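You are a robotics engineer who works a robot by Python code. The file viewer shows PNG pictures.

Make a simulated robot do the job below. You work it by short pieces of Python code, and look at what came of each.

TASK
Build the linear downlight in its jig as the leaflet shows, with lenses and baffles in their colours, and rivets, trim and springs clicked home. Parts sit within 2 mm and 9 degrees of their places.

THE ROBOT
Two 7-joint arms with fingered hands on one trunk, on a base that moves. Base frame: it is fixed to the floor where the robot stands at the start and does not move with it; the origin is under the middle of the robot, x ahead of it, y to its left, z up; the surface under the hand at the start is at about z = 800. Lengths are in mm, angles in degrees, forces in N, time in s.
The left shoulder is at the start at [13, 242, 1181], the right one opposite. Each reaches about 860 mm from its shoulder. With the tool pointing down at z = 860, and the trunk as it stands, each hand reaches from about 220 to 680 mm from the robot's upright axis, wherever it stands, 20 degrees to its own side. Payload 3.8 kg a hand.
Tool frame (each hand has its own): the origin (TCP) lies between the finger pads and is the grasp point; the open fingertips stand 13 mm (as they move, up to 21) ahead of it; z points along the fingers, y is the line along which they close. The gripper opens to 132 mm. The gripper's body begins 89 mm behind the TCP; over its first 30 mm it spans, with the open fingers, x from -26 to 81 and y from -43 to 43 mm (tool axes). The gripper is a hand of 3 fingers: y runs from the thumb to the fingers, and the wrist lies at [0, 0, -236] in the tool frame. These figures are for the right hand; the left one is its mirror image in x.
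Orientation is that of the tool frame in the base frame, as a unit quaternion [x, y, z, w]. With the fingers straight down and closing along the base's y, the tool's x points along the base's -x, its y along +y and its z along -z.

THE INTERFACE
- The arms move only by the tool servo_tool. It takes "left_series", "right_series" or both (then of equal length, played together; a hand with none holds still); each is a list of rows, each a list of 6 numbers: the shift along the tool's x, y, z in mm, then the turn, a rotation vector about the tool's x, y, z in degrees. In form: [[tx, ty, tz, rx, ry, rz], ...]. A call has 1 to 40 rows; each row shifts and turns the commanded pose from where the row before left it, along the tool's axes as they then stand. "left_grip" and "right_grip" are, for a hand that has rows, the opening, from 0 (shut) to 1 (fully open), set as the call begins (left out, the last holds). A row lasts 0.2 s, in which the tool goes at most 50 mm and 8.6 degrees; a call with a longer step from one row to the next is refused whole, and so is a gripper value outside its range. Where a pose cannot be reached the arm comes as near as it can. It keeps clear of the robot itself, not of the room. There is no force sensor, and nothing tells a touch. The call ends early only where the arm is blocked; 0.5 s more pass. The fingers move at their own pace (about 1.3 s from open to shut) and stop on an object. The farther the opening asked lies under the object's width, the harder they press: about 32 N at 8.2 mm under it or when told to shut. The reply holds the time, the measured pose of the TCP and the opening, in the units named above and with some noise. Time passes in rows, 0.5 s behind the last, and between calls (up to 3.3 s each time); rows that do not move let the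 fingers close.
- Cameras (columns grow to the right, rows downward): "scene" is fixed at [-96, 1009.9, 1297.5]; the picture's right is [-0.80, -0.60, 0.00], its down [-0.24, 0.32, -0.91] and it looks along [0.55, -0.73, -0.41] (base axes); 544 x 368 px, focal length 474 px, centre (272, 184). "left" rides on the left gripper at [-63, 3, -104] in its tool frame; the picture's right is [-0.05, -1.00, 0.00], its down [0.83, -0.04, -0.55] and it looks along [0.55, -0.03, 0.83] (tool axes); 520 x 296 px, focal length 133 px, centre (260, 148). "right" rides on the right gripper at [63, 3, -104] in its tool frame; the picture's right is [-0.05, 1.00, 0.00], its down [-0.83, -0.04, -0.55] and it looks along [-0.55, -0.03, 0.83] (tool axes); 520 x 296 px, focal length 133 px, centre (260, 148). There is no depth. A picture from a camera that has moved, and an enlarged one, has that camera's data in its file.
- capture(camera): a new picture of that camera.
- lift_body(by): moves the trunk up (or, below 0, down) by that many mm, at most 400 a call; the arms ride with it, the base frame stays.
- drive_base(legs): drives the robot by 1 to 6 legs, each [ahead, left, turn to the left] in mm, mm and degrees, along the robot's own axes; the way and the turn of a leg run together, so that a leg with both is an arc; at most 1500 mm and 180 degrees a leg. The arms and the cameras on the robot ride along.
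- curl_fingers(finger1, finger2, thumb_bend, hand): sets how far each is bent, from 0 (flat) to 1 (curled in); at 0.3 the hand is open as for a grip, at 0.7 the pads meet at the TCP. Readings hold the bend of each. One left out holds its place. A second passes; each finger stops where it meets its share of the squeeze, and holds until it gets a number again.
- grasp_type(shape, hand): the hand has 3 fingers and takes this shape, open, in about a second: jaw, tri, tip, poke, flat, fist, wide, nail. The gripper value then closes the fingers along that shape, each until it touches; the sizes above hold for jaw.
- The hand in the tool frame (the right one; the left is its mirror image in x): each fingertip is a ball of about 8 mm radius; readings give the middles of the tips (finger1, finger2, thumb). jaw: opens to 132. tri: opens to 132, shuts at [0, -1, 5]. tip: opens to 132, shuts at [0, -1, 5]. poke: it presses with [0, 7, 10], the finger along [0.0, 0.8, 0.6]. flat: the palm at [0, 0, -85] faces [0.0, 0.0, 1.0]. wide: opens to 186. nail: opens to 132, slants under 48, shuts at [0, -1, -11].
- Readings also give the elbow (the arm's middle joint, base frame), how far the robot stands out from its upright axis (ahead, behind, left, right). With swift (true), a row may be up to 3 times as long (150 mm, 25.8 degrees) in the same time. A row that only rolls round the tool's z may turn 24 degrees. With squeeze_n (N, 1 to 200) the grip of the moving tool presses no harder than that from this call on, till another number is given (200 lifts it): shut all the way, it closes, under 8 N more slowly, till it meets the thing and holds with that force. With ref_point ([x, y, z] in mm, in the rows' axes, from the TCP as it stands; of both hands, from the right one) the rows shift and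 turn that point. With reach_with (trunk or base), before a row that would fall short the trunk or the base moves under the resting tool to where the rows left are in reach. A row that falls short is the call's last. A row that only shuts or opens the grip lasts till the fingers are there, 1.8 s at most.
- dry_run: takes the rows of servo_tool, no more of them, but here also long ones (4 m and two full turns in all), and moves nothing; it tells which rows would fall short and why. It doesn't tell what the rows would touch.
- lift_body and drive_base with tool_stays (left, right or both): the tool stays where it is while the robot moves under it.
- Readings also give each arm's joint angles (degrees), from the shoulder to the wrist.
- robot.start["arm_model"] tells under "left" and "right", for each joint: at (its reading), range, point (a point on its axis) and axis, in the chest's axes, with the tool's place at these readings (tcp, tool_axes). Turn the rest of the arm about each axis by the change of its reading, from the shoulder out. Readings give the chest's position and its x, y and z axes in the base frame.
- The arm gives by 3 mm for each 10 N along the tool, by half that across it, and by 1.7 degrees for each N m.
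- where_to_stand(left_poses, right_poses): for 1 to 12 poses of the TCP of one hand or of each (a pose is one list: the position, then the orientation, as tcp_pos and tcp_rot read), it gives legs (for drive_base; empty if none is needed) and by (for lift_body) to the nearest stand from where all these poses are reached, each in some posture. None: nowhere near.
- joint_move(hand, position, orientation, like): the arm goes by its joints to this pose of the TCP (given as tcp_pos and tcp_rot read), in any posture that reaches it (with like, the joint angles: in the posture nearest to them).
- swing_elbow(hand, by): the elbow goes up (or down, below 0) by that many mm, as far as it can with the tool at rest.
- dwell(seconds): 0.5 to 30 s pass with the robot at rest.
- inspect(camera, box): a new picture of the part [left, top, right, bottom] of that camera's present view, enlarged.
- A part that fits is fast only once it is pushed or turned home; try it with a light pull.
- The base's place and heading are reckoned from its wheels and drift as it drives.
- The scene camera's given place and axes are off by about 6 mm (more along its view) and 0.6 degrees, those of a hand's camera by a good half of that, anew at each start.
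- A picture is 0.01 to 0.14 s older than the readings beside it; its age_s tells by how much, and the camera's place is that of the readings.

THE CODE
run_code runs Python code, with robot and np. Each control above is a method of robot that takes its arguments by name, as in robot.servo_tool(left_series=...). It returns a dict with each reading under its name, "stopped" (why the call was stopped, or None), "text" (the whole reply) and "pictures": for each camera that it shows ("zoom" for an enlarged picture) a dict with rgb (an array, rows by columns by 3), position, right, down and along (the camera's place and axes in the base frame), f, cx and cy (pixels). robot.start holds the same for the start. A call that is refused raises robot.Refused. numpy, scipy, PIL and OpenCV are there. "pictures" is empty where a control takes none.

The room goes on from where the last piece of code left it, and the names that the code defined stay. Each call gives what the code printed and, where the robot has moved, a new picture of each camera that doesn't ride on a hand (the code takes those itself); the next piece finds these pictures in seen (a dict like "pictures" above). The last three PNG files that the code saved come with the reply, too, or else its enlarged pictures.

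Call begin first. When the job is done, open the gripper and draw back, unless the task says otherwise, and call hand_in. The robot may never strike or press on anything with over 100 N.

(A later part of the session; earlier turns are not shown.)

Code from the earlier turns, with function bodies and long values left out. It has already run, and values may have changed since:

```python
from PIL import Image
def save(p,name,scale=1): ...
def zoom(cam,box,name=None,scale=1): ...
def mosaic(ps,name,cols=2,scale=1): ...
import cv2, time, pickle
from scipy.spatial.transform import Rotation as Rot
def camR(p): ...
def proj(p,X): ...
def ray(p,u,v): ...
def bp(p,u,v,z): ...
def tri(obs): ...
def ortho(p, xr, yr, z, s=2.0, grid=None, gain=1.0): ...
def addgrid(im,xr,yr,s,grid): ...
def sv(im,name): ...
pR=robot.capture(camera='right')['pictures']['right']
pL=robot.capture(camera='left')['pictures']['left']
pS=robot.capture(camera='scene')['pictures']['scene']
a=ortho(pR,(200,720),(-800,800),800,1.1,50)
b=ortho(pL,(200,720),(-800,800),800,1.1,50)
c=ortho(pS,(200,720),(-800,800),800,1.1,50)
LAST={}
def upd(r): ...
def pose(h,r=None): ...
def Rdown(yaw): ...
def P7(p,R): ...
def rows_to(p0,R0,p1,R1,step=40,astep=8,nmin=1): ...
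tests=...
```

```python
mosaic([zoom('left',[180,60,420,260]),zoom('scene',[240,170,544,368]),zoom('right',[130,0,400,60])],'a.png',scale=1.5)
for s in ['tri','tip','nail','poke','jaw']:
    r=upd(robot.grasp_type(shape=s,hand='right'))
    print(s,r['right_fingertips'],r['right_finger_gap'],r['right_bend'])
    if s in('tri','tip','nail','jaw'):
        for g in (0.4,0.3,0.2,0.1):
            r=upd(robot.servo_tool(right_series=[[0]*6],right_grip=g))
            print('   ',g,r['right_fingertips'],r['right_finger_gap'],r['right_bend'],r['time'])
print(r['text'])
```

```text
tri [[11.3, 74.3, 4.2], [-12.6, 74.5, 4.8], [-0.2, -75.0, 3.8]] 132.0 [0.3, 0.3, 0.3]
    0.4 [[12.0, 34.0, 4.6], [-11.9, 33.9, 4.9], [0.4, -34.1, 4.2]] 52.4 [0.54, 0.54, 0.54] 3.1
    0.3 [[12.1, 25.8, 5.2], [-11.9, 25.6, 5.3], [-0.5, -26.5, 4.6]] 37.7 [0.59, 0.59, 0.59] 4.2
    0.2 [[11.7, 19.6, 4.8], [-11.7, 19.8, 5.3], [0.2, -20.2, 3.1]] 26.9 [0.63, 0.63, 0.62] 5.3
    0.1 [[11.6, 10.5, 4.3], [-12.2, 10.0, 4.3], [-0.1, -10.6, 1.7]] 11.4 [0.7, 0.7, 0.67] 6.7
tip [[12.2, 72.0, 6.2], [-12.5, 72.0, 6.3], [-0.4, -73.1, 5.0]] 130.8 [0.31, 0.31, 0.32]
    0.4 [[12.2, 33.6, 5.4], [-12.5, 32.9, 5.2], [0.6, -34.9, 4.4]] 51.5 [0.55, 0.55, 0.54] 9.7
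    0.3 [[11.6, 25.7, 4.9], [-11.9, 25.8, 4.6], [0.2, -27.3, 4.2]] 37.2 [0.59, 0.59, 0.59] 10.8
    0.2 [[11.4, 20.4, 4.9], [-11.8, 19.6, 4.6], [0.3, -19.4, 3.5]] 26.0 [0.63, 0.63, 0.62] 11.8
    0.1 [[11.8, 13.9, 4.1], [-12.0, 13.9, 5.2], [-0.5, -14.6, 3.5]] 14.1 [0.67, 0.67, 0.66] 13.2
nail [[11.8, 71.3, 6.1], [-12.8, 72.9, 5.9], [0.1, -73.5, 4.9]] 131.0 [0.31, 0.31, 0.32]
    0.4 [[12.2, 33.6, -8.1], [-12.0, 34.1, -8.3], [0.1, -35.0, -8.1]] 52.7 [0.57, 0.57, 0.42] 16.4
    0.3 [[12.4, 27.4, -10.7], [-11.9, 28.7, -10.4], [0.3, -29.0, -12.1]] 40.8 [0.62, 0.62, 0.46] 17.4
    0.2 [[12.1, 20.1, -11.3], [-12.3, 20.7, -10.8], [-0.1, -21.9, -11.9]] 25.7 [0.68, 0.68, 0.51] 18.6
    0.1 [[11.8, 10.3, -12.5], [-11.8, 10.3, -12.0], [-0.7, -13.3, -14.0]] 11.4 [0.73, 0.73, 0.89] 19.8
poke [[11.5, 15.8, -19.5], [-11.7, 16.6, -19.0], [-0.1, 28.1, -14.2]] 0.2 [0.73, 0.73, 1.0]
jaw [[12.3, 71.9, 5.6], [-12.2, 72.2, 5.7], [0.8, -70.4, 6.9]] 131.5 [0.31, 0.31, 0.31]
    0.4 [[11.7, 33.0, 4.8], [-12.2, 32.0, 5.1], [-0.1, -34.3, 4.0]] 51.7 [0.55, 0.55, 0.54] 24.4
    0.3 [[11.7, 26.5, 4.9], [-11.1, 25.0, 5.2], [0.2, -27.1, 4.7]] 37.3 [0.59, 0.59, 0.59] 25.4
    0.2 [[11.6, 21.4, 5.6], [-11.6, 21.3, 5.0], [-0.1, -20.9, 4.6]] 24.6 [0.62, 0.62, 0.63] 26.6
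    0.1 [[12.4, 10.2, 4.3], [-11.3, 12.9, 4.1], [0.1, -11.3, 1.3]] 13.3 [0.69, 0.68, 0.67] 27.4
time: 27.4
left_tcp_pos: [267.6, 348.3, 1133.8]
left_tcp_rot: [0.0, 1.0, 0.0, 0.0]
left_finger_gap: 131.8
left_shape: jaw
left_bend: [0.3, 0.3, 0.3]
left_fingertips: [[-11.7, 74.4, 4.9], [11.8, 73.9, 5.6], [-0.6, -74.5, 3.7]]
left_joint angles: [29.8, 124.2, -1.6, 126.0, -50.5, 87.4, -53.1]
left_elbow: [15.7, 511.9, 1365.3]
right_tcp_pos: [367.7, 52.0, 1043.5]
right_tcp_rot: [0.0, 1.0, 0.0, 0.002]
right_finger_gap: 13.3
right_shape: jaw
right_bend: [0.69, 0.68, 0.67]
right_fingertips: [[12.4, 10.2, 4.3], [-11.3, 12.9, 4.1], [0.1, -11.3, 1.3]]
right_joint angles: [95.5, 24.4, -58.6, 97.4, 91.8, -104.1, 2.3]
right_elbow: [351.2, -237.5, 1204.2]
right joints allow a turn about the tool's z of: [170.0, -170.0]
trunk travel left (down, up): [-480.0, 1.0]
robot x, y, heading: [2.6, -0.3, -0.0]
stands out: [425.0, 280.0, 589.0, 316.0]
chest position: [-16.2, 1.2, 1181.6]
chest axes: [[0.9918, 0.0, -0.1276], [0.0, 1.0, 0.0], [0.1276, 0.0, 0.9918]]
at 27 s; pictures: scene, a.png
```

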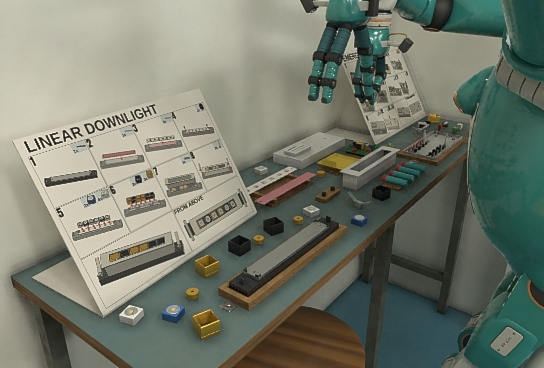

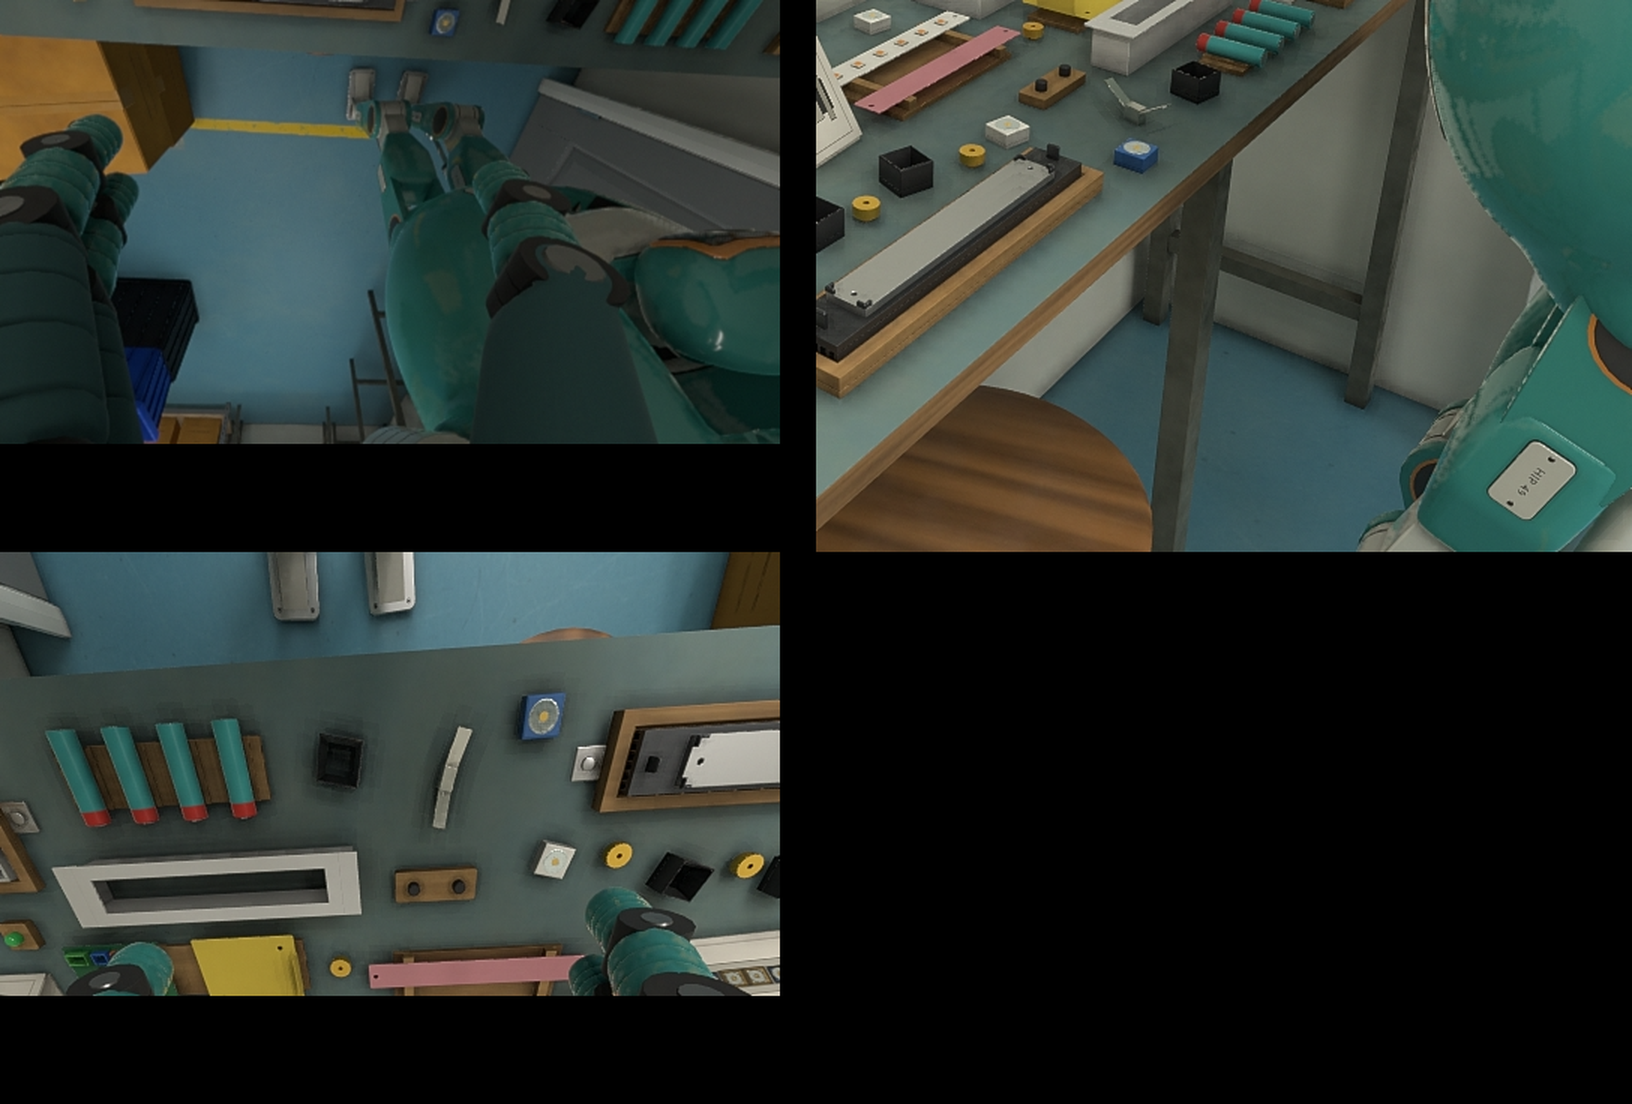

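```python
ps=[]
def zoomat(cam,X,half=45,p0=None):
    # zoom round world point X
    p0=p0 or robot.capture(camera=cam)['pictures'][cam]
    uv,_=proj(p0,X); H,W=p0['rgb'].shape[:2]
    hw=half; hh=half*H/W
    u=min(max(uv[0],hw),W-hw); v=min(max(uv[1],hh),H-hh)
    return zoom(cam,[int(round(u-hw)),int(round(v-hh)),int(round(u+hw)),int(round(v+hh))])
r=upd(robot.servo_tool(right_series=[[0]*6],right_grip=0.0)); print(r['right_fingertips'],r['right_finger_gap'])
T=pose('right')[0]
ps+= [zoomat('scene',T+[0,0,10]),zoomat('right',T,60)]
upd(robot.grasp_type(shape='nail',hand='right'))
r=upd(robot.servo_tool(right_series=[[0]*6],right_grip=0.2)); print(r['right_fingertips'],r['right_finger_gap'])
ps+= [zoomat('scene',T+[0,0,10]),zoomat('right',T,60)]
r=upd(robot.servo_tool(right_series=[[0]*6],right_grip=0.0)); print(r['right_fingertips'],r['right_finger_gap'])
ps+= [zoomat('scene',T+[0,0,10]),zoomat('right',T,60)]
mosaic(ps,'a.png',scale=1.4)
upd(robot.grasp_type(shape='jaw',hand='right'));
```

```text
[[11.6, 2.5, 2.5], [-11.6, 1.9, 2.3], [0.9, -1.8, 0.4]] 0.1
[[12.0, 20.3, -10.9], [-12.9, 20.3, -10.1], [0.6, -21.9, -10.8]] 25.7
[[11.8, 2.5, -11.9], [-11.6, 1.0, -12.2], [-0.2, -4.6, -12.5]] 0.0
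at 35 s; pictures: scene, a.png
```

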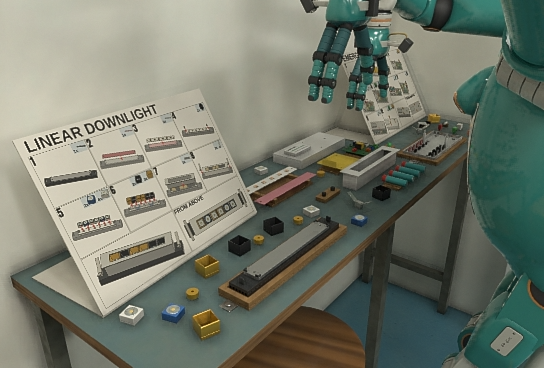

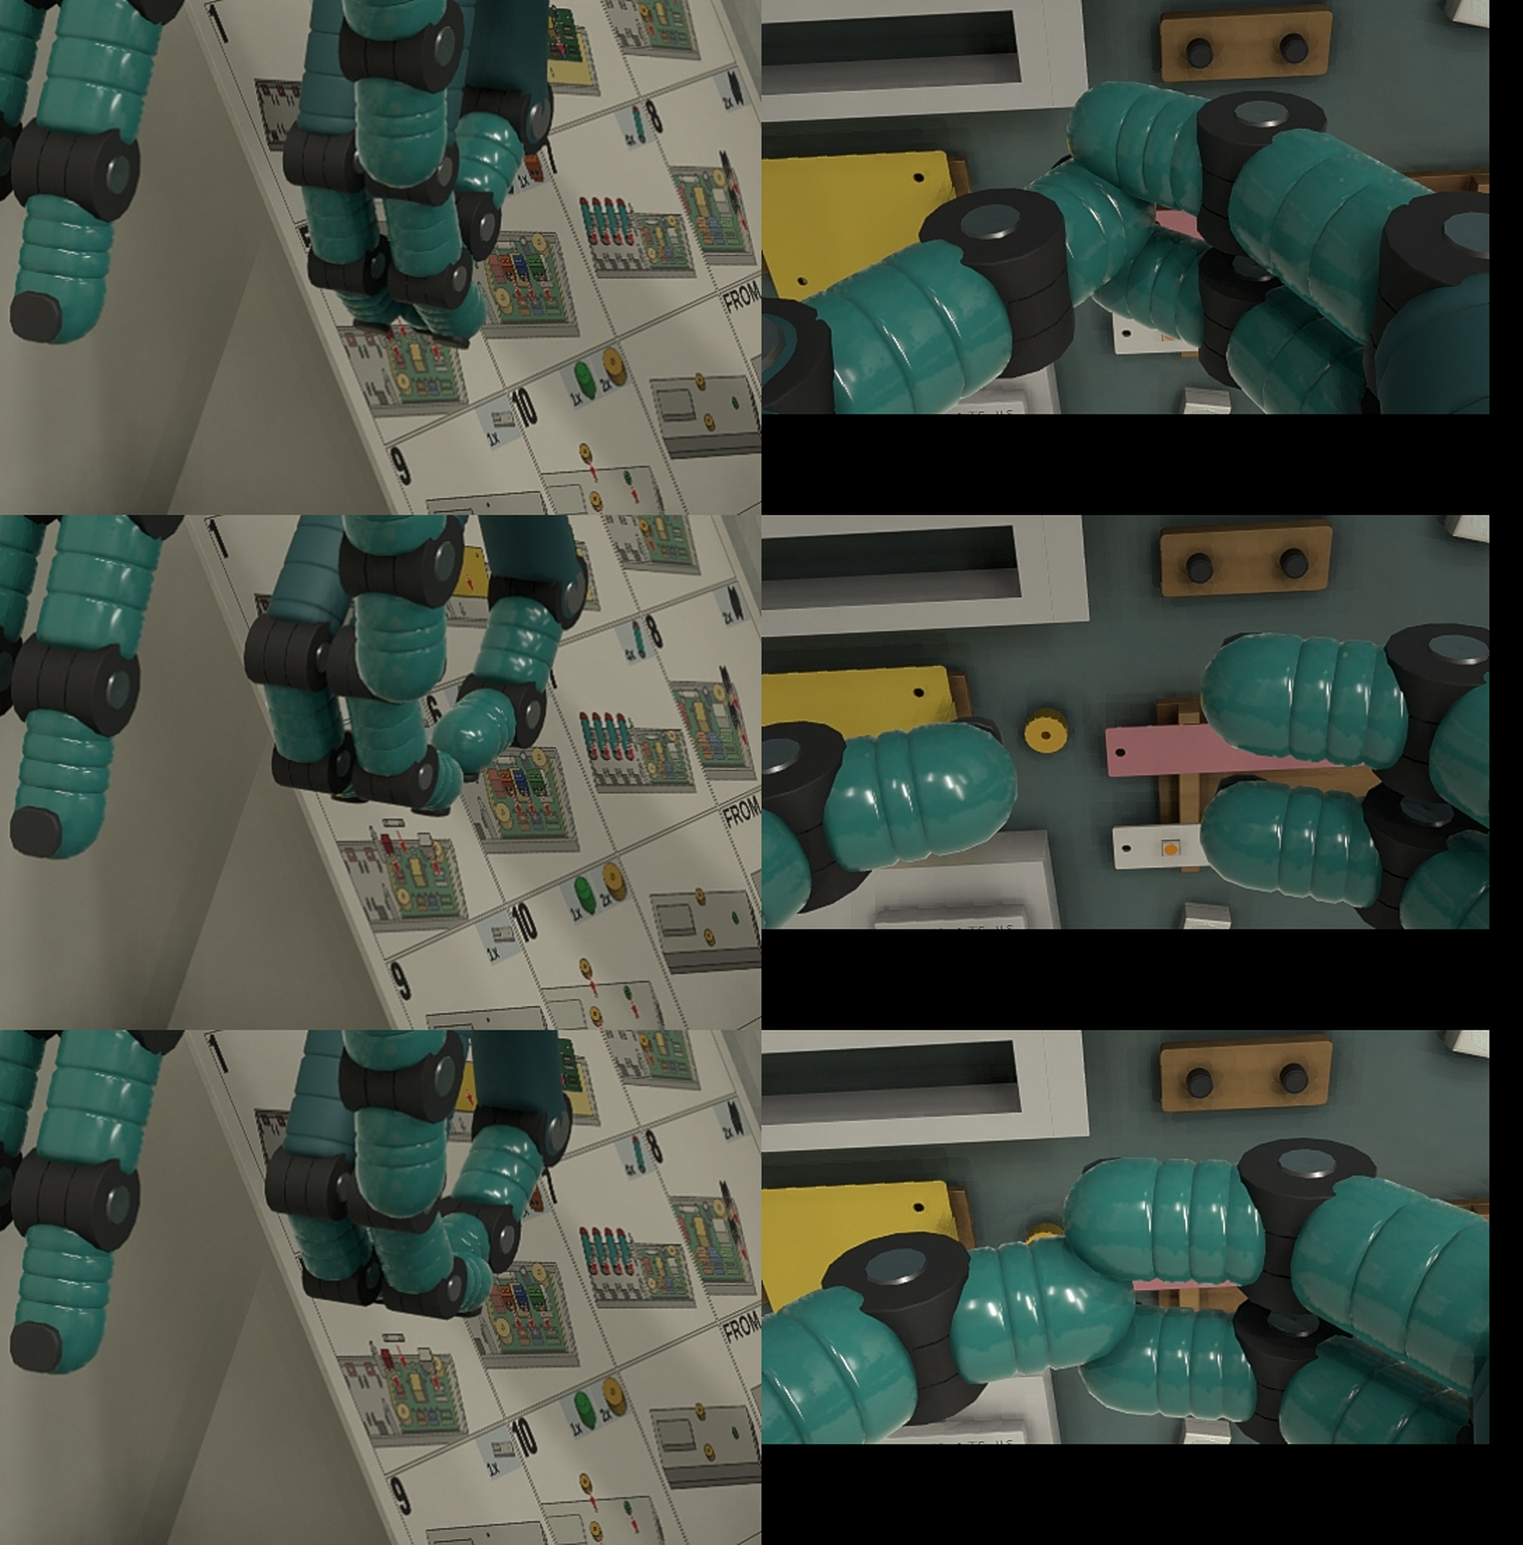

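```python
def servo(h,rows,grip=None,**kw):
    a={h+'_series':rows}
    if grip is not None: a[h+'_grip']=grip
    a.update(kw)
    r=upd(robot.servo_tool(**a))
    if r['stopped']: print('STOPPED:',r['stopped'])
    return r
def move(h,p=None,R=None,step=40,astep=8,grip=None,fix=0,tol=0.35,check=True,**kw):
    p0,R0=pose(h)
    p=p0 if p is None else np.array(p,float); R=R0 if R is None else R
    rows=rows_to(p0,R0,p,R,step,astep)
    for i in range(0,len(rows),40):
        r=servo(h,rows[i:i+40],grip,**kw)
        if r['stopped']: return r
    for k in range(fix):
        p0,R0=pose(h)
        if np.linalg.norm(p-p0)<tol and np.degrees((R0.inv()*R).magnitude())<0.25: break
        r=servo(h,rows_to(p0,R0,p,R))
    p0,R0=pose(h); e=np.linalg.norm(p-p0); ea=np.degrees((R0.inv()*R).magnitude())
    if check and (e>2.5 or ea>1.5): print('move error',p0-p,ea)
    return r
def dry(h,wps):
    p0,R0=pose(h); rows=[]
    for p,R in wps:
        p=np.array(p,float); rows+=rows_to(p0,R0,p,R,step=150,astep=30); p0,R0=p,R
    r=robot.dry_run(**{h+'_series':rows}); return r['text']
def st(h):
    p,R=pose(h); e=(R*Rot.from_quat([0,1,0,0]).inv()).as_euler('zyx',degrees=True)
    print(h,p,'yaw/pitch/roll',e,'gap',LAST[h+'_finger_gap'],'J',LAST[h+'_joint angles'],'tips',LAST[h+'_fingertips'])
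print(dry('right',[((400,100,930),Rdown(0)),((430,60,930),Rdown(90)),((430,100,930),Rdown(-90))]))
r=move('right',(400,100,930),Rdown(0)); print(r['text'])
for i in range(3):
    upd(robot.dwell(seconds=0.5)); st('right')
p=robot.capture(camera='right')['pictures']['right']; save(p,'a.png',2)
```

```text
every row is in reach
right fingertips at the last pose, as now bent (base frame): [[503.0, 112.0, 925.0], [503.0, 88.0, 924.0], [356.0, 100.0, 925.0]]
time: 36.0
left_tcp_pos: [267.6, 348.4, 1134.0]
left_tcp_rot: [0.0, 1.0, 0.0, 0.001]
left_finger_gap: 131.8
left_shape: jaw
left_bend: [0.3, 0.3, 0.3]
left_fingertips: [[-11.7, 74.4, 4.9], [11.8, 73.9, 5.6], [-0.6, -74.5, 3.7]]
left_joint angles: [29.6, 124.2, -1.5, 126.0, -50.5, 87.4, -53.1]
left_elbow: [18.1, 507.1, 1364.0]
right_tcp_pos: [401.8, 98.9, 929.8]
right_tcp_rot: [0.0, 1.0, -0.001, 0.001]
right_finger_gap: 131.6
right_shape: jaw
right_bend: [0.3, 0.29, 0.3]
right_fingertips: [[12.1, 74.4, 4.8], [-12.2, 75.1, 5.5], [0.0, -75.1, 4.4]]
right_joint angles: [90.7, 15.1, -70.1, 82.8, 82.3, -92.2, -5.3]
right_elbow: [342.0, -197.3, 1156.2]
right joints allow a turn about the tool's z of: [180.0, -160.0]
trunk travel left (down, up): [-480.0, 1.0]
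robot x, y, heading: [2.6, -0.3, -0.0]
stands out: [441.0, 280.0, 589.0, 307.0]
chest position: [-16.3, 1.3, 1181.8]
chest axes: [[0.9919, 0.0, -0.1268], [0.0, 1.0, -0.0001], [0.1268, 0.0001, 0.9919]]
right [401.5  98.7 929.9] yaw/pitch/roll [ 0.   -0.11 -0.  ] gap 131.6 J [90.6, 15.2, -70.0, 83.1, 82.3, -92.1, -5.1] tips [[12.1, 74.4, 4.8], [-12.2, 75.1, 5.5], [0.0, -75.1, 4.4]]
right [401.5  98.6 930. ] yaw/pitch/roll [ 0.   -0.23 -0.  ] gap 131.6 J [90.6, 15.2, -70.0, 83.1, 82.3, -92.1, -5.1] tips [[12.1, 74.4, 4.8], [-12.2, 75.1, 5.5], [0.0, -75.1, 4.4]]
right [401.5  98.6 930. ] yaw/pitch/roll [ 0.   -0.23 -0.  ] gap 131.6 J [90.6, 15.2, -70.0, 83.1, 82.3, -92.1, -5.1] tips [[12.1, 74.4, 4.8], [-12.2, 75.1, 5.5], [0.0, -75.1, 4.4]]
at 38 s; pictures: scene, a.png
```

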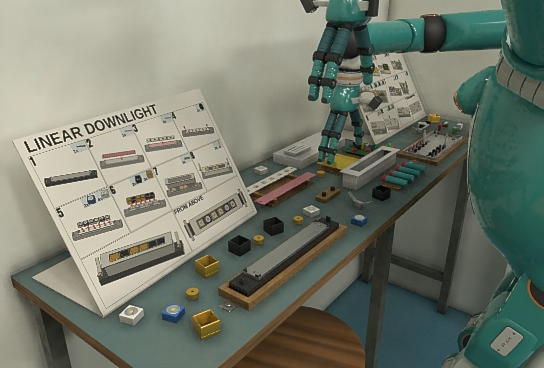

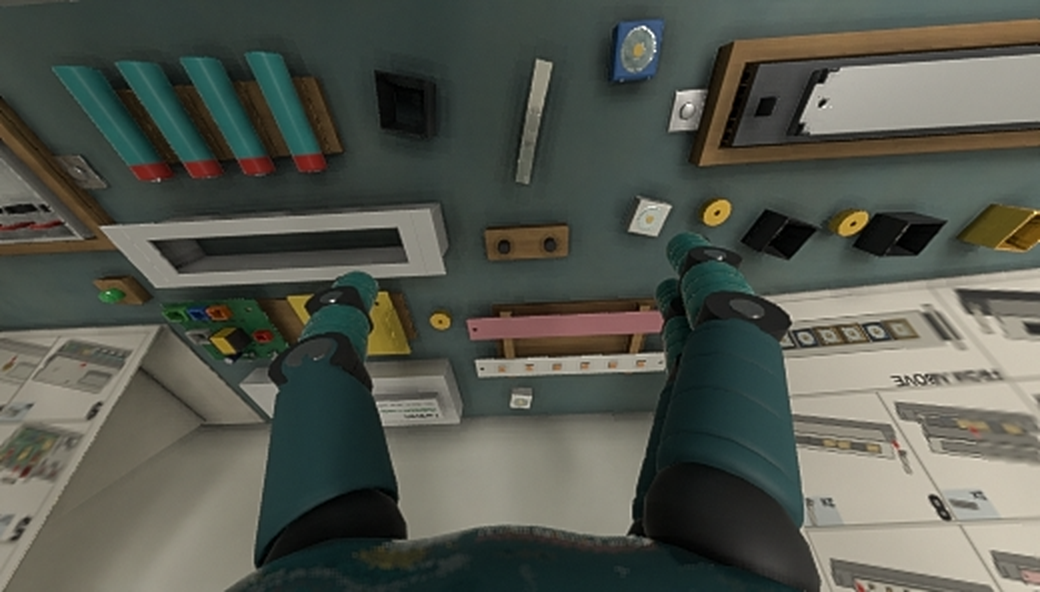

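```python
def hires(cam,k=3,box=None):
    W,H=(544,368) if cam=='scene' else (520,296)
    box=box or [0,0,W,H]
    tw,th=W/k,H/k
    nx=max(1,int(np.ceil((box[2]-box[0])/tw-1e-6))); ny=max(1,int(np.ceil((box[3]-box[1])/th-1e-6)))
    tiles=[]
    for j in range(ny):
        for i in range(nx):
            l=box[0]+i*tw; t=box[1]+j*th
            l=min(l,W-tw); t=min(t,H-th)
            tiles.append(robot.inspect(camera=cam,box=[l,t,l+tw,t+th])['pictures']['zoom'])
    return tiles
t0=time.time(); tl=hires('right',4); print(time.time()-t0)
for p in tl[:6]: print({k:v for k,v in p.items() if k!='rgb'},p['rgb'].shape)
```

```text
13.676008939743042
{'position': array([ 338. ,  101.4, 1031.8]), 'right': array([0.05, 1.  , 0.  ]), 'down': array([ 0.83, -0.04,  0.56]), 'along': array([ 0.56, -0.03, -0.83]), 'f': 532.7, 'cx': 1040.0, 'cy': 592.0, 'age_s': 0.043} (296, 520, 3)
{'position': array([ 338. ,  101.4, 1031.8]), 'right': array([0.05, 1.  , 0.  ]), 'down': array([ 0.83, -0.04,  0.56]), 'along': array([ 0.56, -0.03, -0.83]), 'f': 532.7, 'cx': 520.0, 'cy': 592.0, 'age_s': 0.043} (296, 520, 3)
{'position': array([ 338. ,  101.4, 1031.8]), 'right': array([0.05, 1.  , 0.  ]), 'down': array([ 0.83, -0.04,  0.56]), 'along': array([ 0.56, -0.03, -0.83]), 'f': 532.7, 'cx': 0.0, 'cy': 592.0, 'age_s': 0.043} (296, 520, 3)
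{'position': array([ 338. ,  101.4, 1031.8]), 'right': array([0.05, 1.  , 0.  ]), 'down': array([ 0.83, -0.04,  0.56]), 'along': array([ 0.56, -0.03, -0.83]), 'f': 532.7, 'cx': -520.0, 'cy': 592.0, 'age_s': 0.043} (296, 520, 3)
{'position': array([ 338. ,  101.4, 1031.8]), 'right': array([0.05, 1.  , 0.  ]), 'down': array([ 0.83, -0.04,  0.56]), 'along': array([ 0.56, -0.03, -0.83]), 'f': 532.7, 'cx': 1040.0, 'cy': 296.0, 'age_s': 0.043} (296, 520, 3)
{'position': array([ 338. ,  101.4, 1031.8]), 'right': array([0.05, 1.  , 0.  ]), 'down': array([ 0.83, -0.04,  0.56]), 'along': array([ 0.56, -0.03, -0.83]), 'f': 532.7, 'cx': 520.0, 'cy': 296.0, 'age_s': 0.043} (296, 520, 3)
at 38 s; pictures: 130_zoom.png, 131_zoom.png, 132_zoom.png
```

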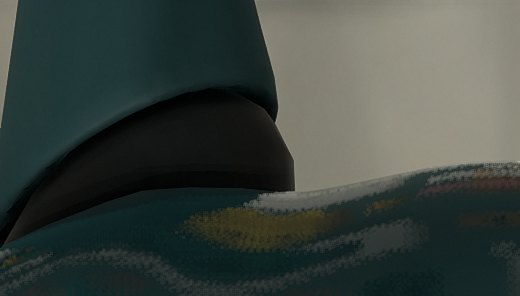

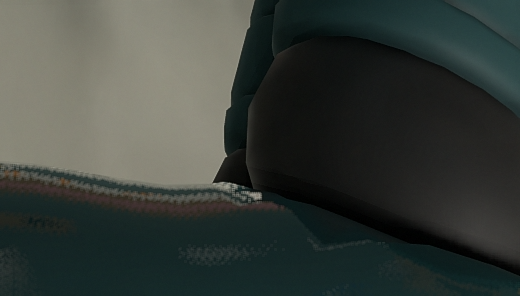

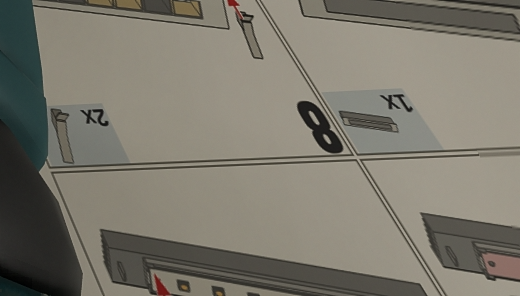

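```python
def compose(tiles,cam):
    cx=max(t['cx'] for t in tiles); cy=max(t['cy'] for t in tiles)
    offs=[(int(round(cx-t['cx'])),int(round(cy-t['cy']))) for t in tiles]
    h,w=tiles[0]['rgb'].shape[:2]
    M=np.zeros((max(o[1] for o in offs)+h,max(o[0] for o in offs)+w,3),np.uint8)
    for t,o in zip(tiles,offs): M[o[1]:o[1]+h,o[0]:o[0]+w]=t['rgb']
    p={k:v for k,v in tiles[0].items()}; p.update(rgb=M,cx=cx,cy=cy,cam=cam); return p
def big(cam,k=4,box=None):
    p=compose(hires(cam,k,box),cam)
    if cam!='scene': p['tcp']=pose(cam)
    return p
def tilt(yaw,ax=0,ay=0): return Rdown(yaw)*Rot.from_euler('xy',[ax,ay],degrees=True)
CV=[]
CV.append(big('right',4,[0,0,520,222]))
for p,R in [((470,120,900),tilt(0)),((430,60,930),tilt(45)),((430,40,900),tilt(90)),((440,110,960),tilt(90,0,15)),((430,100,930),tilt(-45)),((430,110,900),tilt(-90)),((420,60,990),tilt(-90,10,10))]:
    print(dry('right',[(p,R)])[:80].replace('\n',' '))
    r=move('right',p,R); upd(robot.dwell(seconds=0.5)); st('right')
    CV.append(big('right',4,[0,0,520,222]))
mosaic(CV,'a.png',cols=2,scale=0.42)
```

```text
every row is in reach right fingertips at the last pose, as now bent (base frame
right [469.9 121.5 900. ] yaw/pitch/roll [ 0.    0.23 -0.  ] gap 131.6 J [92.0, 5.5, -70.5, 55.7, 81.0, -88.3, -22.4] tips [[12.1, 74.4, 4.8], [-12.2, 75.1, 5.5], [0.0, -75.1, 4.4]]
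every row is in reach right fingertips at the last pose, as now bent (base frame
right [429.3  58.7 928.8] yaw/pitch/roll [44.77 -0.11  0.04] gap 131.6 J [90.2, 21.2, -71.0, 83.9, 83.8, -90.8, -54.9] tips [[12.1, 74.4, 4.8], [-12.2, 75.1, 5.5], [0.0, -75.1, 4.4]]
every row is in reach right fingertips at the last pose, as now bent (base frame
right [429.9  41.8 900.1] yaw/pitch/roll [90.32 -0.08 -0.08] gap 131.6 J [88.3, 23.7, -74.3, 86.2, 83.2, -87.1, -100.7] tips [[12.1, 74.4, 4.8], [-12.2, 75.1, 5.5], [0.0, -75.1, 4.4]]
every row is in reach right fingertips at the last pose, as now bent (base frame
right [438.6 110.6 961.2] yaw/pitch/roll [ 89.7    0.2  -14.95] gap 131.6 J [102.8, 1.6, -75.4, 54.0, 87.6, -101.8, -107.5] tips [[12.1, 74.4, 4.8], [-12.2, 75.1, 5.5], [0.0, -75.1, 4.4]]
every row is in reach right fingertips at the last pose, as now bent (base frame
right [430.   99.  930.2] yaw/pitch/roll [-44.56   0.13   0.3 ] gap 131.6 J [93.4, 14.7, -72.6, 75.3, 85.5, -89.1, 33.4] tips [[12.1, 74.4, 4.8], [-12.2, 75.1, 5.5], [0.0, -75.1, 4.4]]
every row is in reach right fingertips at the last pose, as now bent (base frame
right [430.1 110.1 899.9] yaw/pitch/roll [-90.24   0.08  -0.24] gap 131.6 J [91.0, 11.3, -73.4, 71.9, 82.3, -88.0, 78.2] tips [[12.1, 74.4, 4.8], [-12.2, 75.1, 5.5], [0.0, -75.1, 4.4]]
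every row is in reach right fingertips at the last pose, as now bent (base frame
move error [ 1.4  0.9 -2.1] 0.16685469091921035
right [421.3  60.8 987.8] yaw/pitch/roll [-90.   10.1  10.1] gap 131.6 J [89.1, 25.2, -61.0, 82.0, 95.3, -93.1, 73.5] tips [[12.1, 74.4, 4.8], [-12.2, 75.1, 5.5], [0.0, -75.1, 4.4]]
at 54 s; pictures: scene, a.png
```

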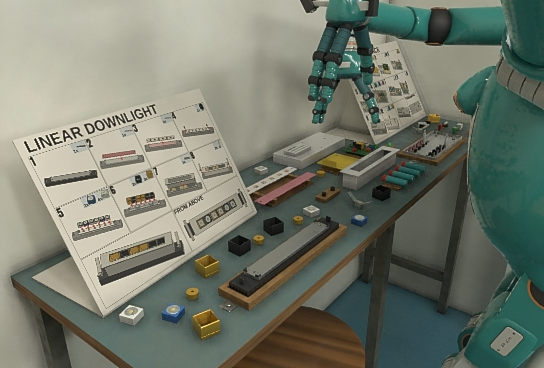

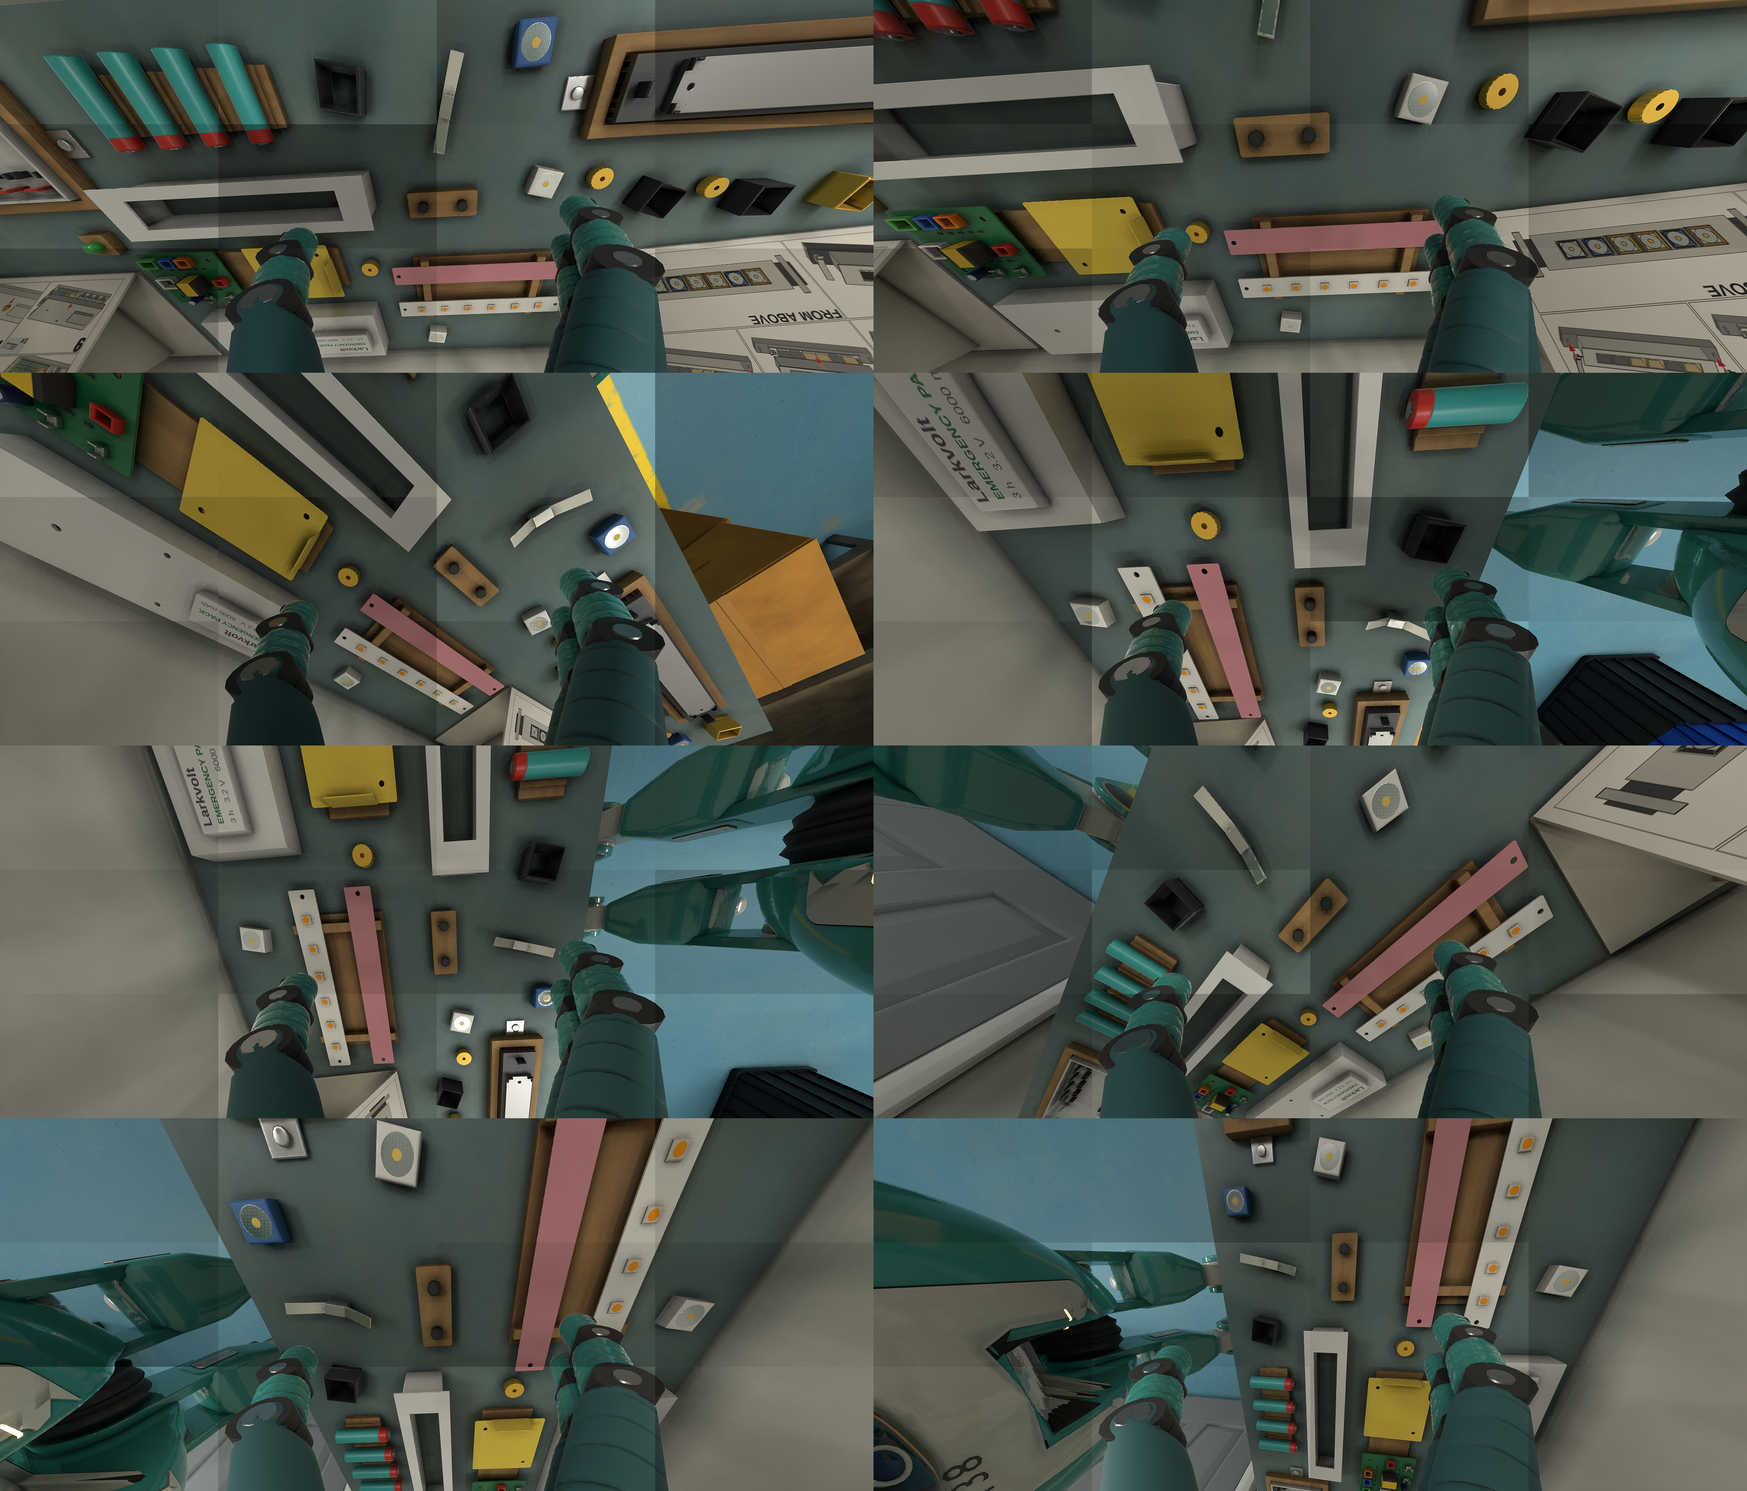

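```python
from scipy.optimize import least_squares
from scipy import ndimage as ndi
CAL={'left':np.zeros(6),'right':np.zeros(6),'scene':np.zeros(6)}
def applycal(p,c):
    q=dict(p); R=camR(p); R2=R@Rot.from_rotvec(c[3:6],degrees=True).as_matrix()
    q['position']=np.array(p['position'])+R@c[:3]; q['right'],q['down'],q['along']=R2.T
    if len(c)>6: q['f']=p['f']*(1+c[6]/100)
    return q
def blob(p,X,kind,dia,rad=10,s=6,dbg=None):
    X=np.array(X,float)
    uv,d=proj(p,X); H,W=p['rgb'].shape[:2]
    if d<10 or not(8<uv[0]<W-8 and 8<uv[1]<H-8): return None
    xr=(X[0]-rad,X[0]+rad); yr=(X[1]-rad,X[1]+rad)
    im=ortho(p,xr,yr,X[2],s).astype(float)
    if kind=='orange':
        sc=(im[...,0]-im[...,2])/(im[...,0]+25); lo=np.percentile(sc,40); hi=np.percentile(sc,99); m=sc>max((lo+hi)/2,0.25)
        if hi<0.3: return None
    else:
        g=im[...,0] if kind=='hole' else im.mean(-1)
        bgv=np.percentile(g,70); m=g<0.62*bgv
    lab,n=ndi.label(m); best=None
    A=np.pi*(dia*s/2)**2
    for i in range(1,n+1):
        yy,xx=np.nonzero(lab==i)
        if not(0.5*A<len(yy)<1.7*A): continue
        if yy.min()==0 or xx.min()==0 or yy.max()==m.shape[0]-1 or xx.max()==m.shape[1]-1: continue
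        ev=np.linalg.eigvalsh(np.cov(yy,xx))
        if ev[1]/ev[0]>1.7: continue
        c=np.array([xr[1]-(yy.mean()+.5)/s,yr[1]-(xx.mean()+.5)/s,X[2]]); dd=np.linalg.norm(c-X)
        if best is None or dd<best[0]: best=(dd,c,2*np.sqrt(len(yy)/np.pi)/s)
    if dbg is not None: dbg.append(im.astype(np.uint8))
    if best is None: return None
    return proj(p,best[1])[0],best[1],best[2]
a=ortho(CV[0],(290,690),(-150,420),815,3,25); sv(a,'a.png')
```

```text
at 54 s; pictures: a.png
```

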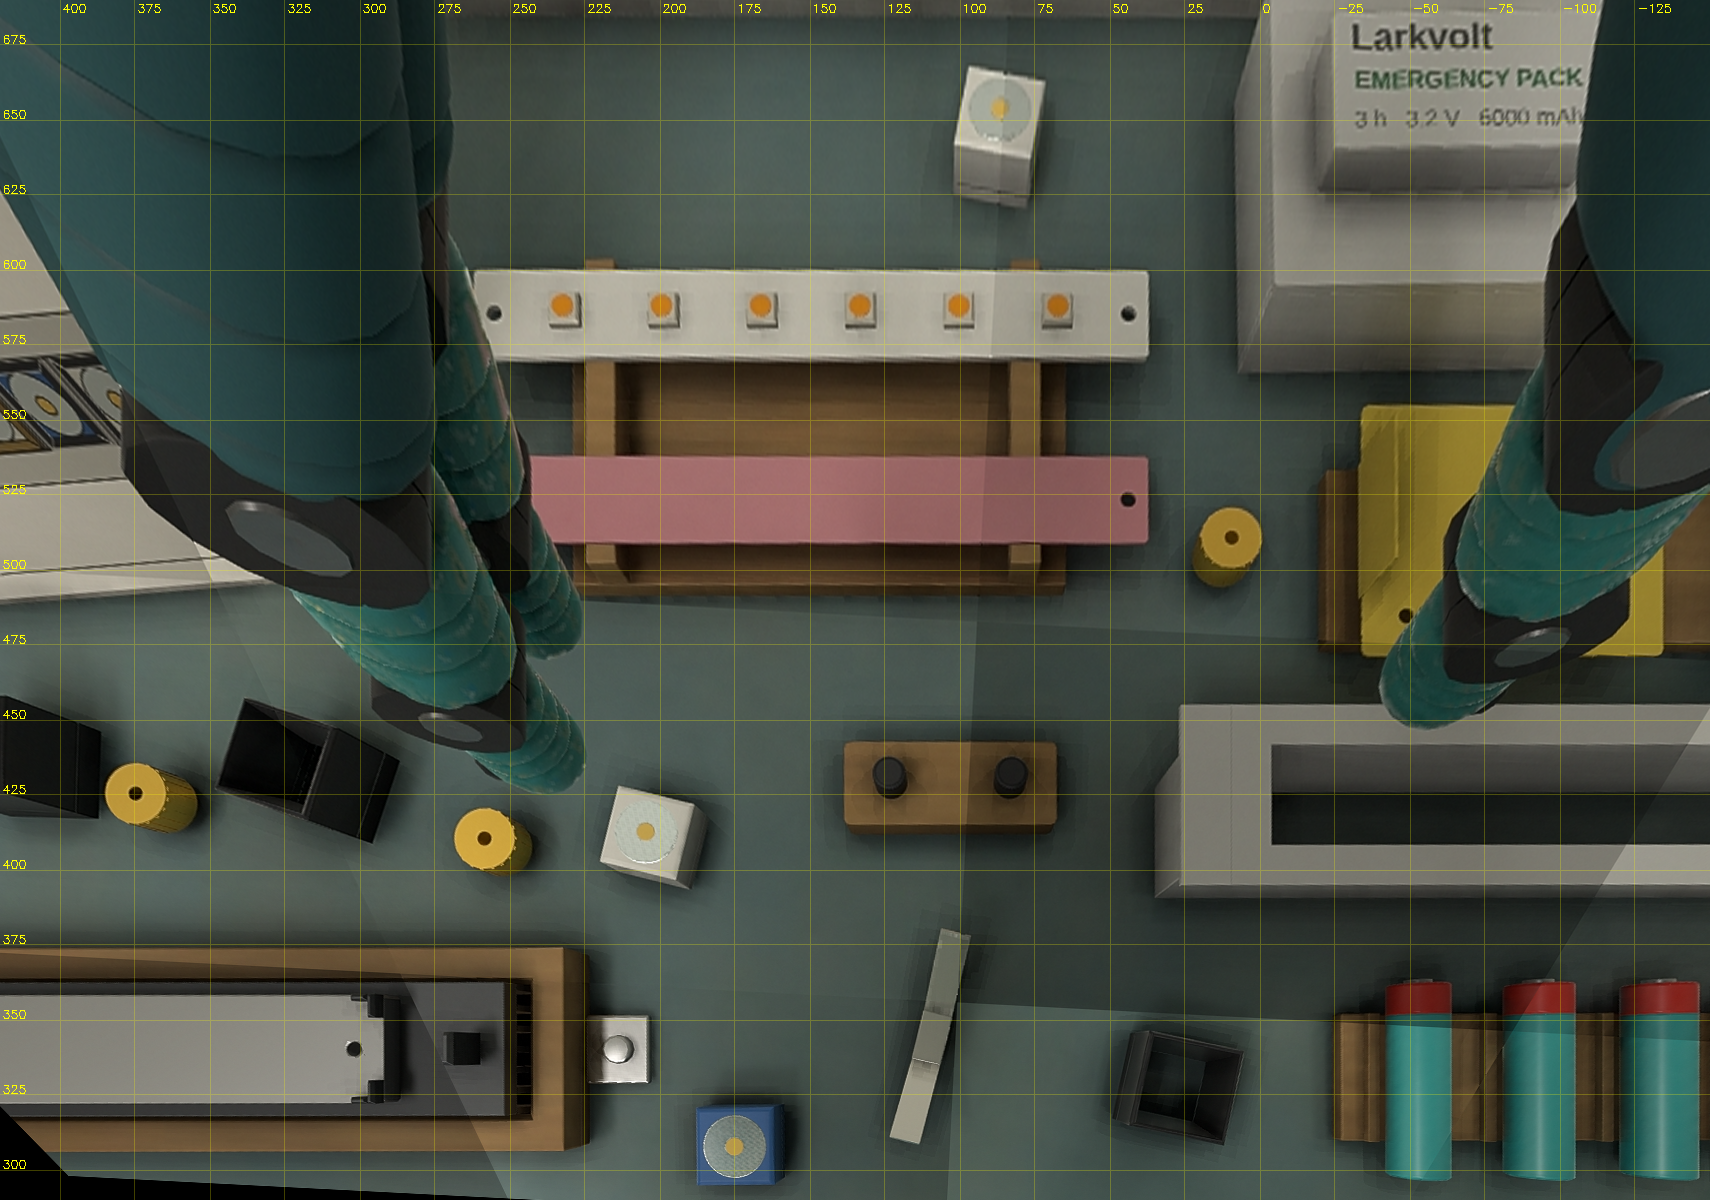

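```python
F={}
def addF(n,xy,z,kind,dia):
    uv,_=proj(CV[0],np.array([xy[0],xy[1],815.])); F[n]=[bp(CV[0],uv[0],uv[1],z),kind,dia]
for i,y in enumerate([232.5,199.5,166.5,133.3,100.3,67.3]): addF('led%d'%i,(588,y),822,'orange',7)
addF('bh0',(585.5,255.3),819,'hole',4.6);addF('bh1',(585.5,44),819,'hole',4.6);addF('ph1',(523.5,44),819,'hole',4.6);addF('ph0',(523.5,255.3),819,'hole',4.6)
addF('nut0',(511,9.5),811,'hole',4.2);addF('nut1',(410.5,258.5),811,'hole',4.2);addF('nut2',(425.5,375),811,'hole',4.2)
addF('lw1',(413,205),813,'orange',6);addF('lwB',(654,87),813,'orange',6);addF('lb1',(308,175.3),813,'orange',6)
addF('hh1',(340.3,302),828,'hole',4.4);addF('yh',(485,-48.5),819,'hole',4.6)
def collect(views,c,rad=11):
    obs=[]
    for vi,p in enumerate(views):
        q=applycal(p,c)
        for n,(X,k,d) in F.items():
            b=blob(q,X,k,d,rad)
            if b is not None: obs.append((vi,n,b[0],b[2]))
    return obs
def BA(views,obs,c0,posesig=(0.25,0.08),verbose=True,fixc=False):
    names=sorted({o[1] for o in obs if sum(1 for q in obs if q[1]==o[1])>=2}); obs=[o for o in obs if o[1] in names]
    nc=len(c0)
    x0=np.concatenate([c0,np.concatenate([F[n][0] for n in names]),np.zeros(6*len(views))])
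    def res(x):
        c=x[:nc] if not fixc else c0; Xs=x[nc:nc+3*len(names)].reshape(-1,3); D=x[nc+3*len(names):].reshape(-1,6)
        qs=[applycal(applycal(p,c),D[i]) for i,p in enumerate(views)]
        r=[(proj(qs[vi],Xs[names.index(n)])[0]-uv)/0.5 for vi,n,uv,_ in obs]
        return np.concatenate(r+[(D[:,:3]/posesig[0]).ravel(),(D[:,3:]/posesig[1]).ravel(),(x[:nc]-c0)/10])
    s=least_squares(res,x0,loss='soft_l1'); x=s.x; r=res(x)[:2*len(obs)].reshape(-1,2)*.5
    Xs=x[nc:nc+3*len(names)].reshape(-1,3)
    if verbose:
        print('n',len(obs),'rms px',np.sqrt((r**2).mean()),'max',np.abs(r).max(),'cal',x[:nc])
        cov=np.linalg.pinv(s.jac.T@s.jac); print('sd',np.sqrt(np.diag(cov))[:nc])
        print(x[nc+3*len(names):].reshape(-1,6))
    return x[:nc],dict(zip(names,Xs)),r,obs
c=np.zeros(6)
for it in range(3):
    obs=collect(CV,c,11 if it==0 else 8)
    c,Xs,r,ob=BA(CV,obs,c,verbose=(it==2))
    for n in Xs: F[n][0]=Xs[n]
for n in F: print(n,F[n][0],sum(1 for o in ob if o[1]==n),np.mean([o[3] for o in ob if o[1]==n] or [0]).round(2))
c7,_,_,_=BA(CV,obs,np.append(c,0))
```

```text
n 111 rms px 0.07921841023654035 max 0.3650092261241298 cal [ 1.18 -0.64  2.53  0.14  0.03 -0.09]
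sd [0.31 0.85 1.46 0.06 0.12 0.19]
[[-0.04  0.03 -0.45 -0.04 -0.07 -0.01]
 [-0.1  -0.06  0.07  0.07 -0.    0.01]
 [ 0.37  0.32  0.03 -0.06  0.12  0.02]
 [-0.12 -0.16 -0.17  0.03 -0.03 -0.05]
 [ 0.02 -0.05  0.24  0.03  0.    0.05]
 [ 0.09  0.28 -0.14 -0.09  0.08  0.07]
 [ 0.08 -0.32  0.06  0.11  0.01 -0.03]
 [-0.17  0.02  0.2  -0.03 -0.06 -0.06]]
led0 [579.79 229.13 819.81] 6 6.93
led1 [579.84 197.19 819.81] 7 6.97
led2 [579.91 165.3  819.8 ] 7 6.95
led3 [580.08 133.39 819.68] 6 6.98
led4 [580.17 101.48 819.63] 7 6.97
led5 [580.26  69.56 819.61] 7 6.98
bh0 [579.55 252.5  817.7 ] 5 4.77
bh1 [580.19  46.18 817.34] 7 4.77
ph1 [520.43  46.01 816.61] 8 4.88
ph0 [519.72 252.33 817.08] 4 4.83
nut0 [511.22  10.4  812.72] 8 4.42
nut1 [410.53 259.1  812.95] 4 4.47
nut2 [425.32 375.14 812.77] 2 4.59
lw1 [412.51 205.02 813.91] 8 5.82
lwB [651.94  87.95 813.9 ] 8 5.83
lb1 [308.15 175.61 813.8 ] 6 5.86
hh1 [340.18 284.9  831.9 ] 3 4.43
yh [482.7  -45.39 816.45] 8 4.87
n 111 rms px 0.08127828208910731 max 0.44239848209690535 cal [ 1.2  -0.76  2.36  0.12  0.03 -0.09  0.12]
sd [0.31 0.85 1.45 0.06 0.12 0.18 0.18]
[[-0.05  0.02 -0.45 -0.04 -0.07 -0.01]
 [-0.1  -0.06  0.07  0.07 -0.01  0.01]
 [ 0.35  0.32  0.01 -0.06  0.13  0.02]
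 [-0.12 -0.14 -0.14  0.03 -0.04 -0.05]
 [ 0.01 -0.04  0.22  0.03  0.01  0.05]
 [ 0.09  0.27 -0.13 -0.09  0.08  0.07]
 [ 0.07 -0.3   0.08  0.1   0.01 -0.03]
 [-0.14  0.02  0.17 -0.03 -0.07 -0.06]]
at 54 s; pictures: none, as the robot has not moved
```

```python
for p,R in [((450,110,920),tilt(-90,0,-30)),((430,100,900),tilt(0,0,30)),((450,80,930),tilt(0,25,10)),((430,80,930),tilt(0,-25,10)),((430,90,910),tilt(90,0,30))]:
    t=dry('right',[(p,R)]); print(t[:100].replace('\n',' '))
    if not t.startswith('every'): continue
    r=move('right',p,R); upd(robot.dwell(seconds=0.5)); st('right')
    CV.append(big('right',4,[0,0,520,222]))
for it in range(2):
    obs=collect(CV,c,8)
    c,Xs,r,ob=BA(CV,obs,c,verbose=(it==1))
    for n in Xs: F[n][0]=Xs[n]
for n in F: print(n,F[n][0],sum(1 for o in ob if o[1]==n),np.mean([o[3] for o in ob if o[1]==n] or [0]).round(2))
CAL['right']=c.copy()
move('right',(420,60,950),tilt(0));
```

```text
right hand would fall short: row 2 (row 2: joint 2 at its end (1 is at the shoulder); short by 5.0 m
every row is in reach right fingertips at the last pose, as now bent (base frame): [[417.0, 173.0, 9
move error [-3.1 -3.   2.2] 1.3831129140676222
right [427.4  97.  902.3] yaw/pitch/roll [-1.75 29.65  0.34] gap 131.6 J [95.1, -8.9, -63.7, 12.4, 95.3, -106.0, -47.8] tips [[12.1, 74.4, 4.8], [-12.2, 75.1, 5.5], [0.0, -75.1, 4.4]]
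every row is in reach right fingertips at the last pose, as now bent (base frame): [[433.0, 145.0, 8
move error [ 0.9 -3.2  2.4] 0.3805479526406576
right [450.8  77.2 932.2] yaw/pitch/roll [  4.47   8.87 -25.38] gap 131.6 J [103.5, -14.7, -82.0, 15.9, 88.7, -108.5, -43.4] tips [[12.1, 74.4, 4.8], [-11.8, 74.4, 5.7], [0.0, -75.1, 4.4]]
every row is in reach right fingertips at the last pose, as now bent (base frame): [[424.0, 152.0, 9
move error [-0.2  3.3 -0.6] 0.29817565666972273
right [429.7  83.2 929.2] yaw/pitch/roll [-4.18  9.06 25.61] gap 131.6 J [78.0, 27.5, -60.3, 85.0, 91.9, -76.6, -20.0] tips [[12.1, 74.4, 4.8], [-11.8, 74.4, 5.7], [0.0, -75.1, 4.4]]
every row is in reach right fingertips at the last pose, as now bent (base frame): [[357.0, 77.0, 91
right [431.3  89.  910.6] yaw/pitch/roll [ 89.93   0.36 -30.51] gap 131.6 J [101.3, -11.1, -84.5, 36.2, 84.1, -107.4, -114.2] tips [[12.1, 74.4, 4.8], [-11.8, 74.4, 5.7], [0.0, -75.1, 4.4]]
n 153 rms px 0.09999911636211102 max 0.36250487601239456 cal [ 1.48 -0.21  1.86  0.17 -0.07  0.05]
sd [0.21 0.34 0.71 0.05 0.07 0.12]
[[-0.11 -0.05 -0.47 -0.06 -0.08 -0.02]
 [-0.32 -0.05  0.15  0.06 -0.02 -0.  ]
 [ 0.32  0.18 -0.05 -0.06  0.11  0.02]
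 [-0.03 -0.3  -0.19  0.04 -0.04 -0.05]
 [-0.02 -0.12  0.18  0.06  0.01  0.07]
 [ 0.02  0.28 -0.13 -0.11  0.06  0.05]
 [ 0.02 -0.4   0.13  0.07  0.01 -0.03]
 [-0.4   0.04  0.14 -0.03 -0.06 -0.06]
 [ 0.1   0.21 -0.25 -0.07 -0.   -0.05]
 [ 0.05 -0.22  0.04  0.19  0.01  0.  ]
 [ 0.6   0.16  0.21  0.04  0.06  0.02]
 [-0.06  0.12 -0.   -0.06 -0.03  0.06]]
led0 [580.34 228.75 820.25] 7 6.93
led1 [580.29 196.77 820.27] 8 6.96
led2 [580.29 164.85 820.25] 8 6.96
led3 [580.34 132.89 820.17] 8 6.99
led4 [580.35 100.94 820.11] 9 6.98
led5 [580.35  68.98 820.1 ] 10 6.99
bh0 [580.18 252.15 818.12] 6 4.76
bh1 [580.24  45.56 817.82] 10 4.79
ph1 [520.35  45.56 817.1 ] 12 4.89
ph0 [520.3  252.21 817.46] 6 4.86
nut0 [511.01   9.96 813.23] 12 4.43
nut1 [410.94 259.33 813.28] 7 4.51
nut2 [426.13 375.5  813.1 ] 4 4.54
lw1 [412.78 205.12 814.27] 12 5.76
lwB [652.16  87.18 814.38] 11 5.84
lb1 [308.19 175.99 814.16] 8 5.79
hh1 [340.55 285.47 832.08] 5 4.52
yh [482.32 -45.8  817.03] 10 4.88
at 68 s; pictures: scene, 309_zoom.png, 310_zoom.png, 311_zoom.png
```

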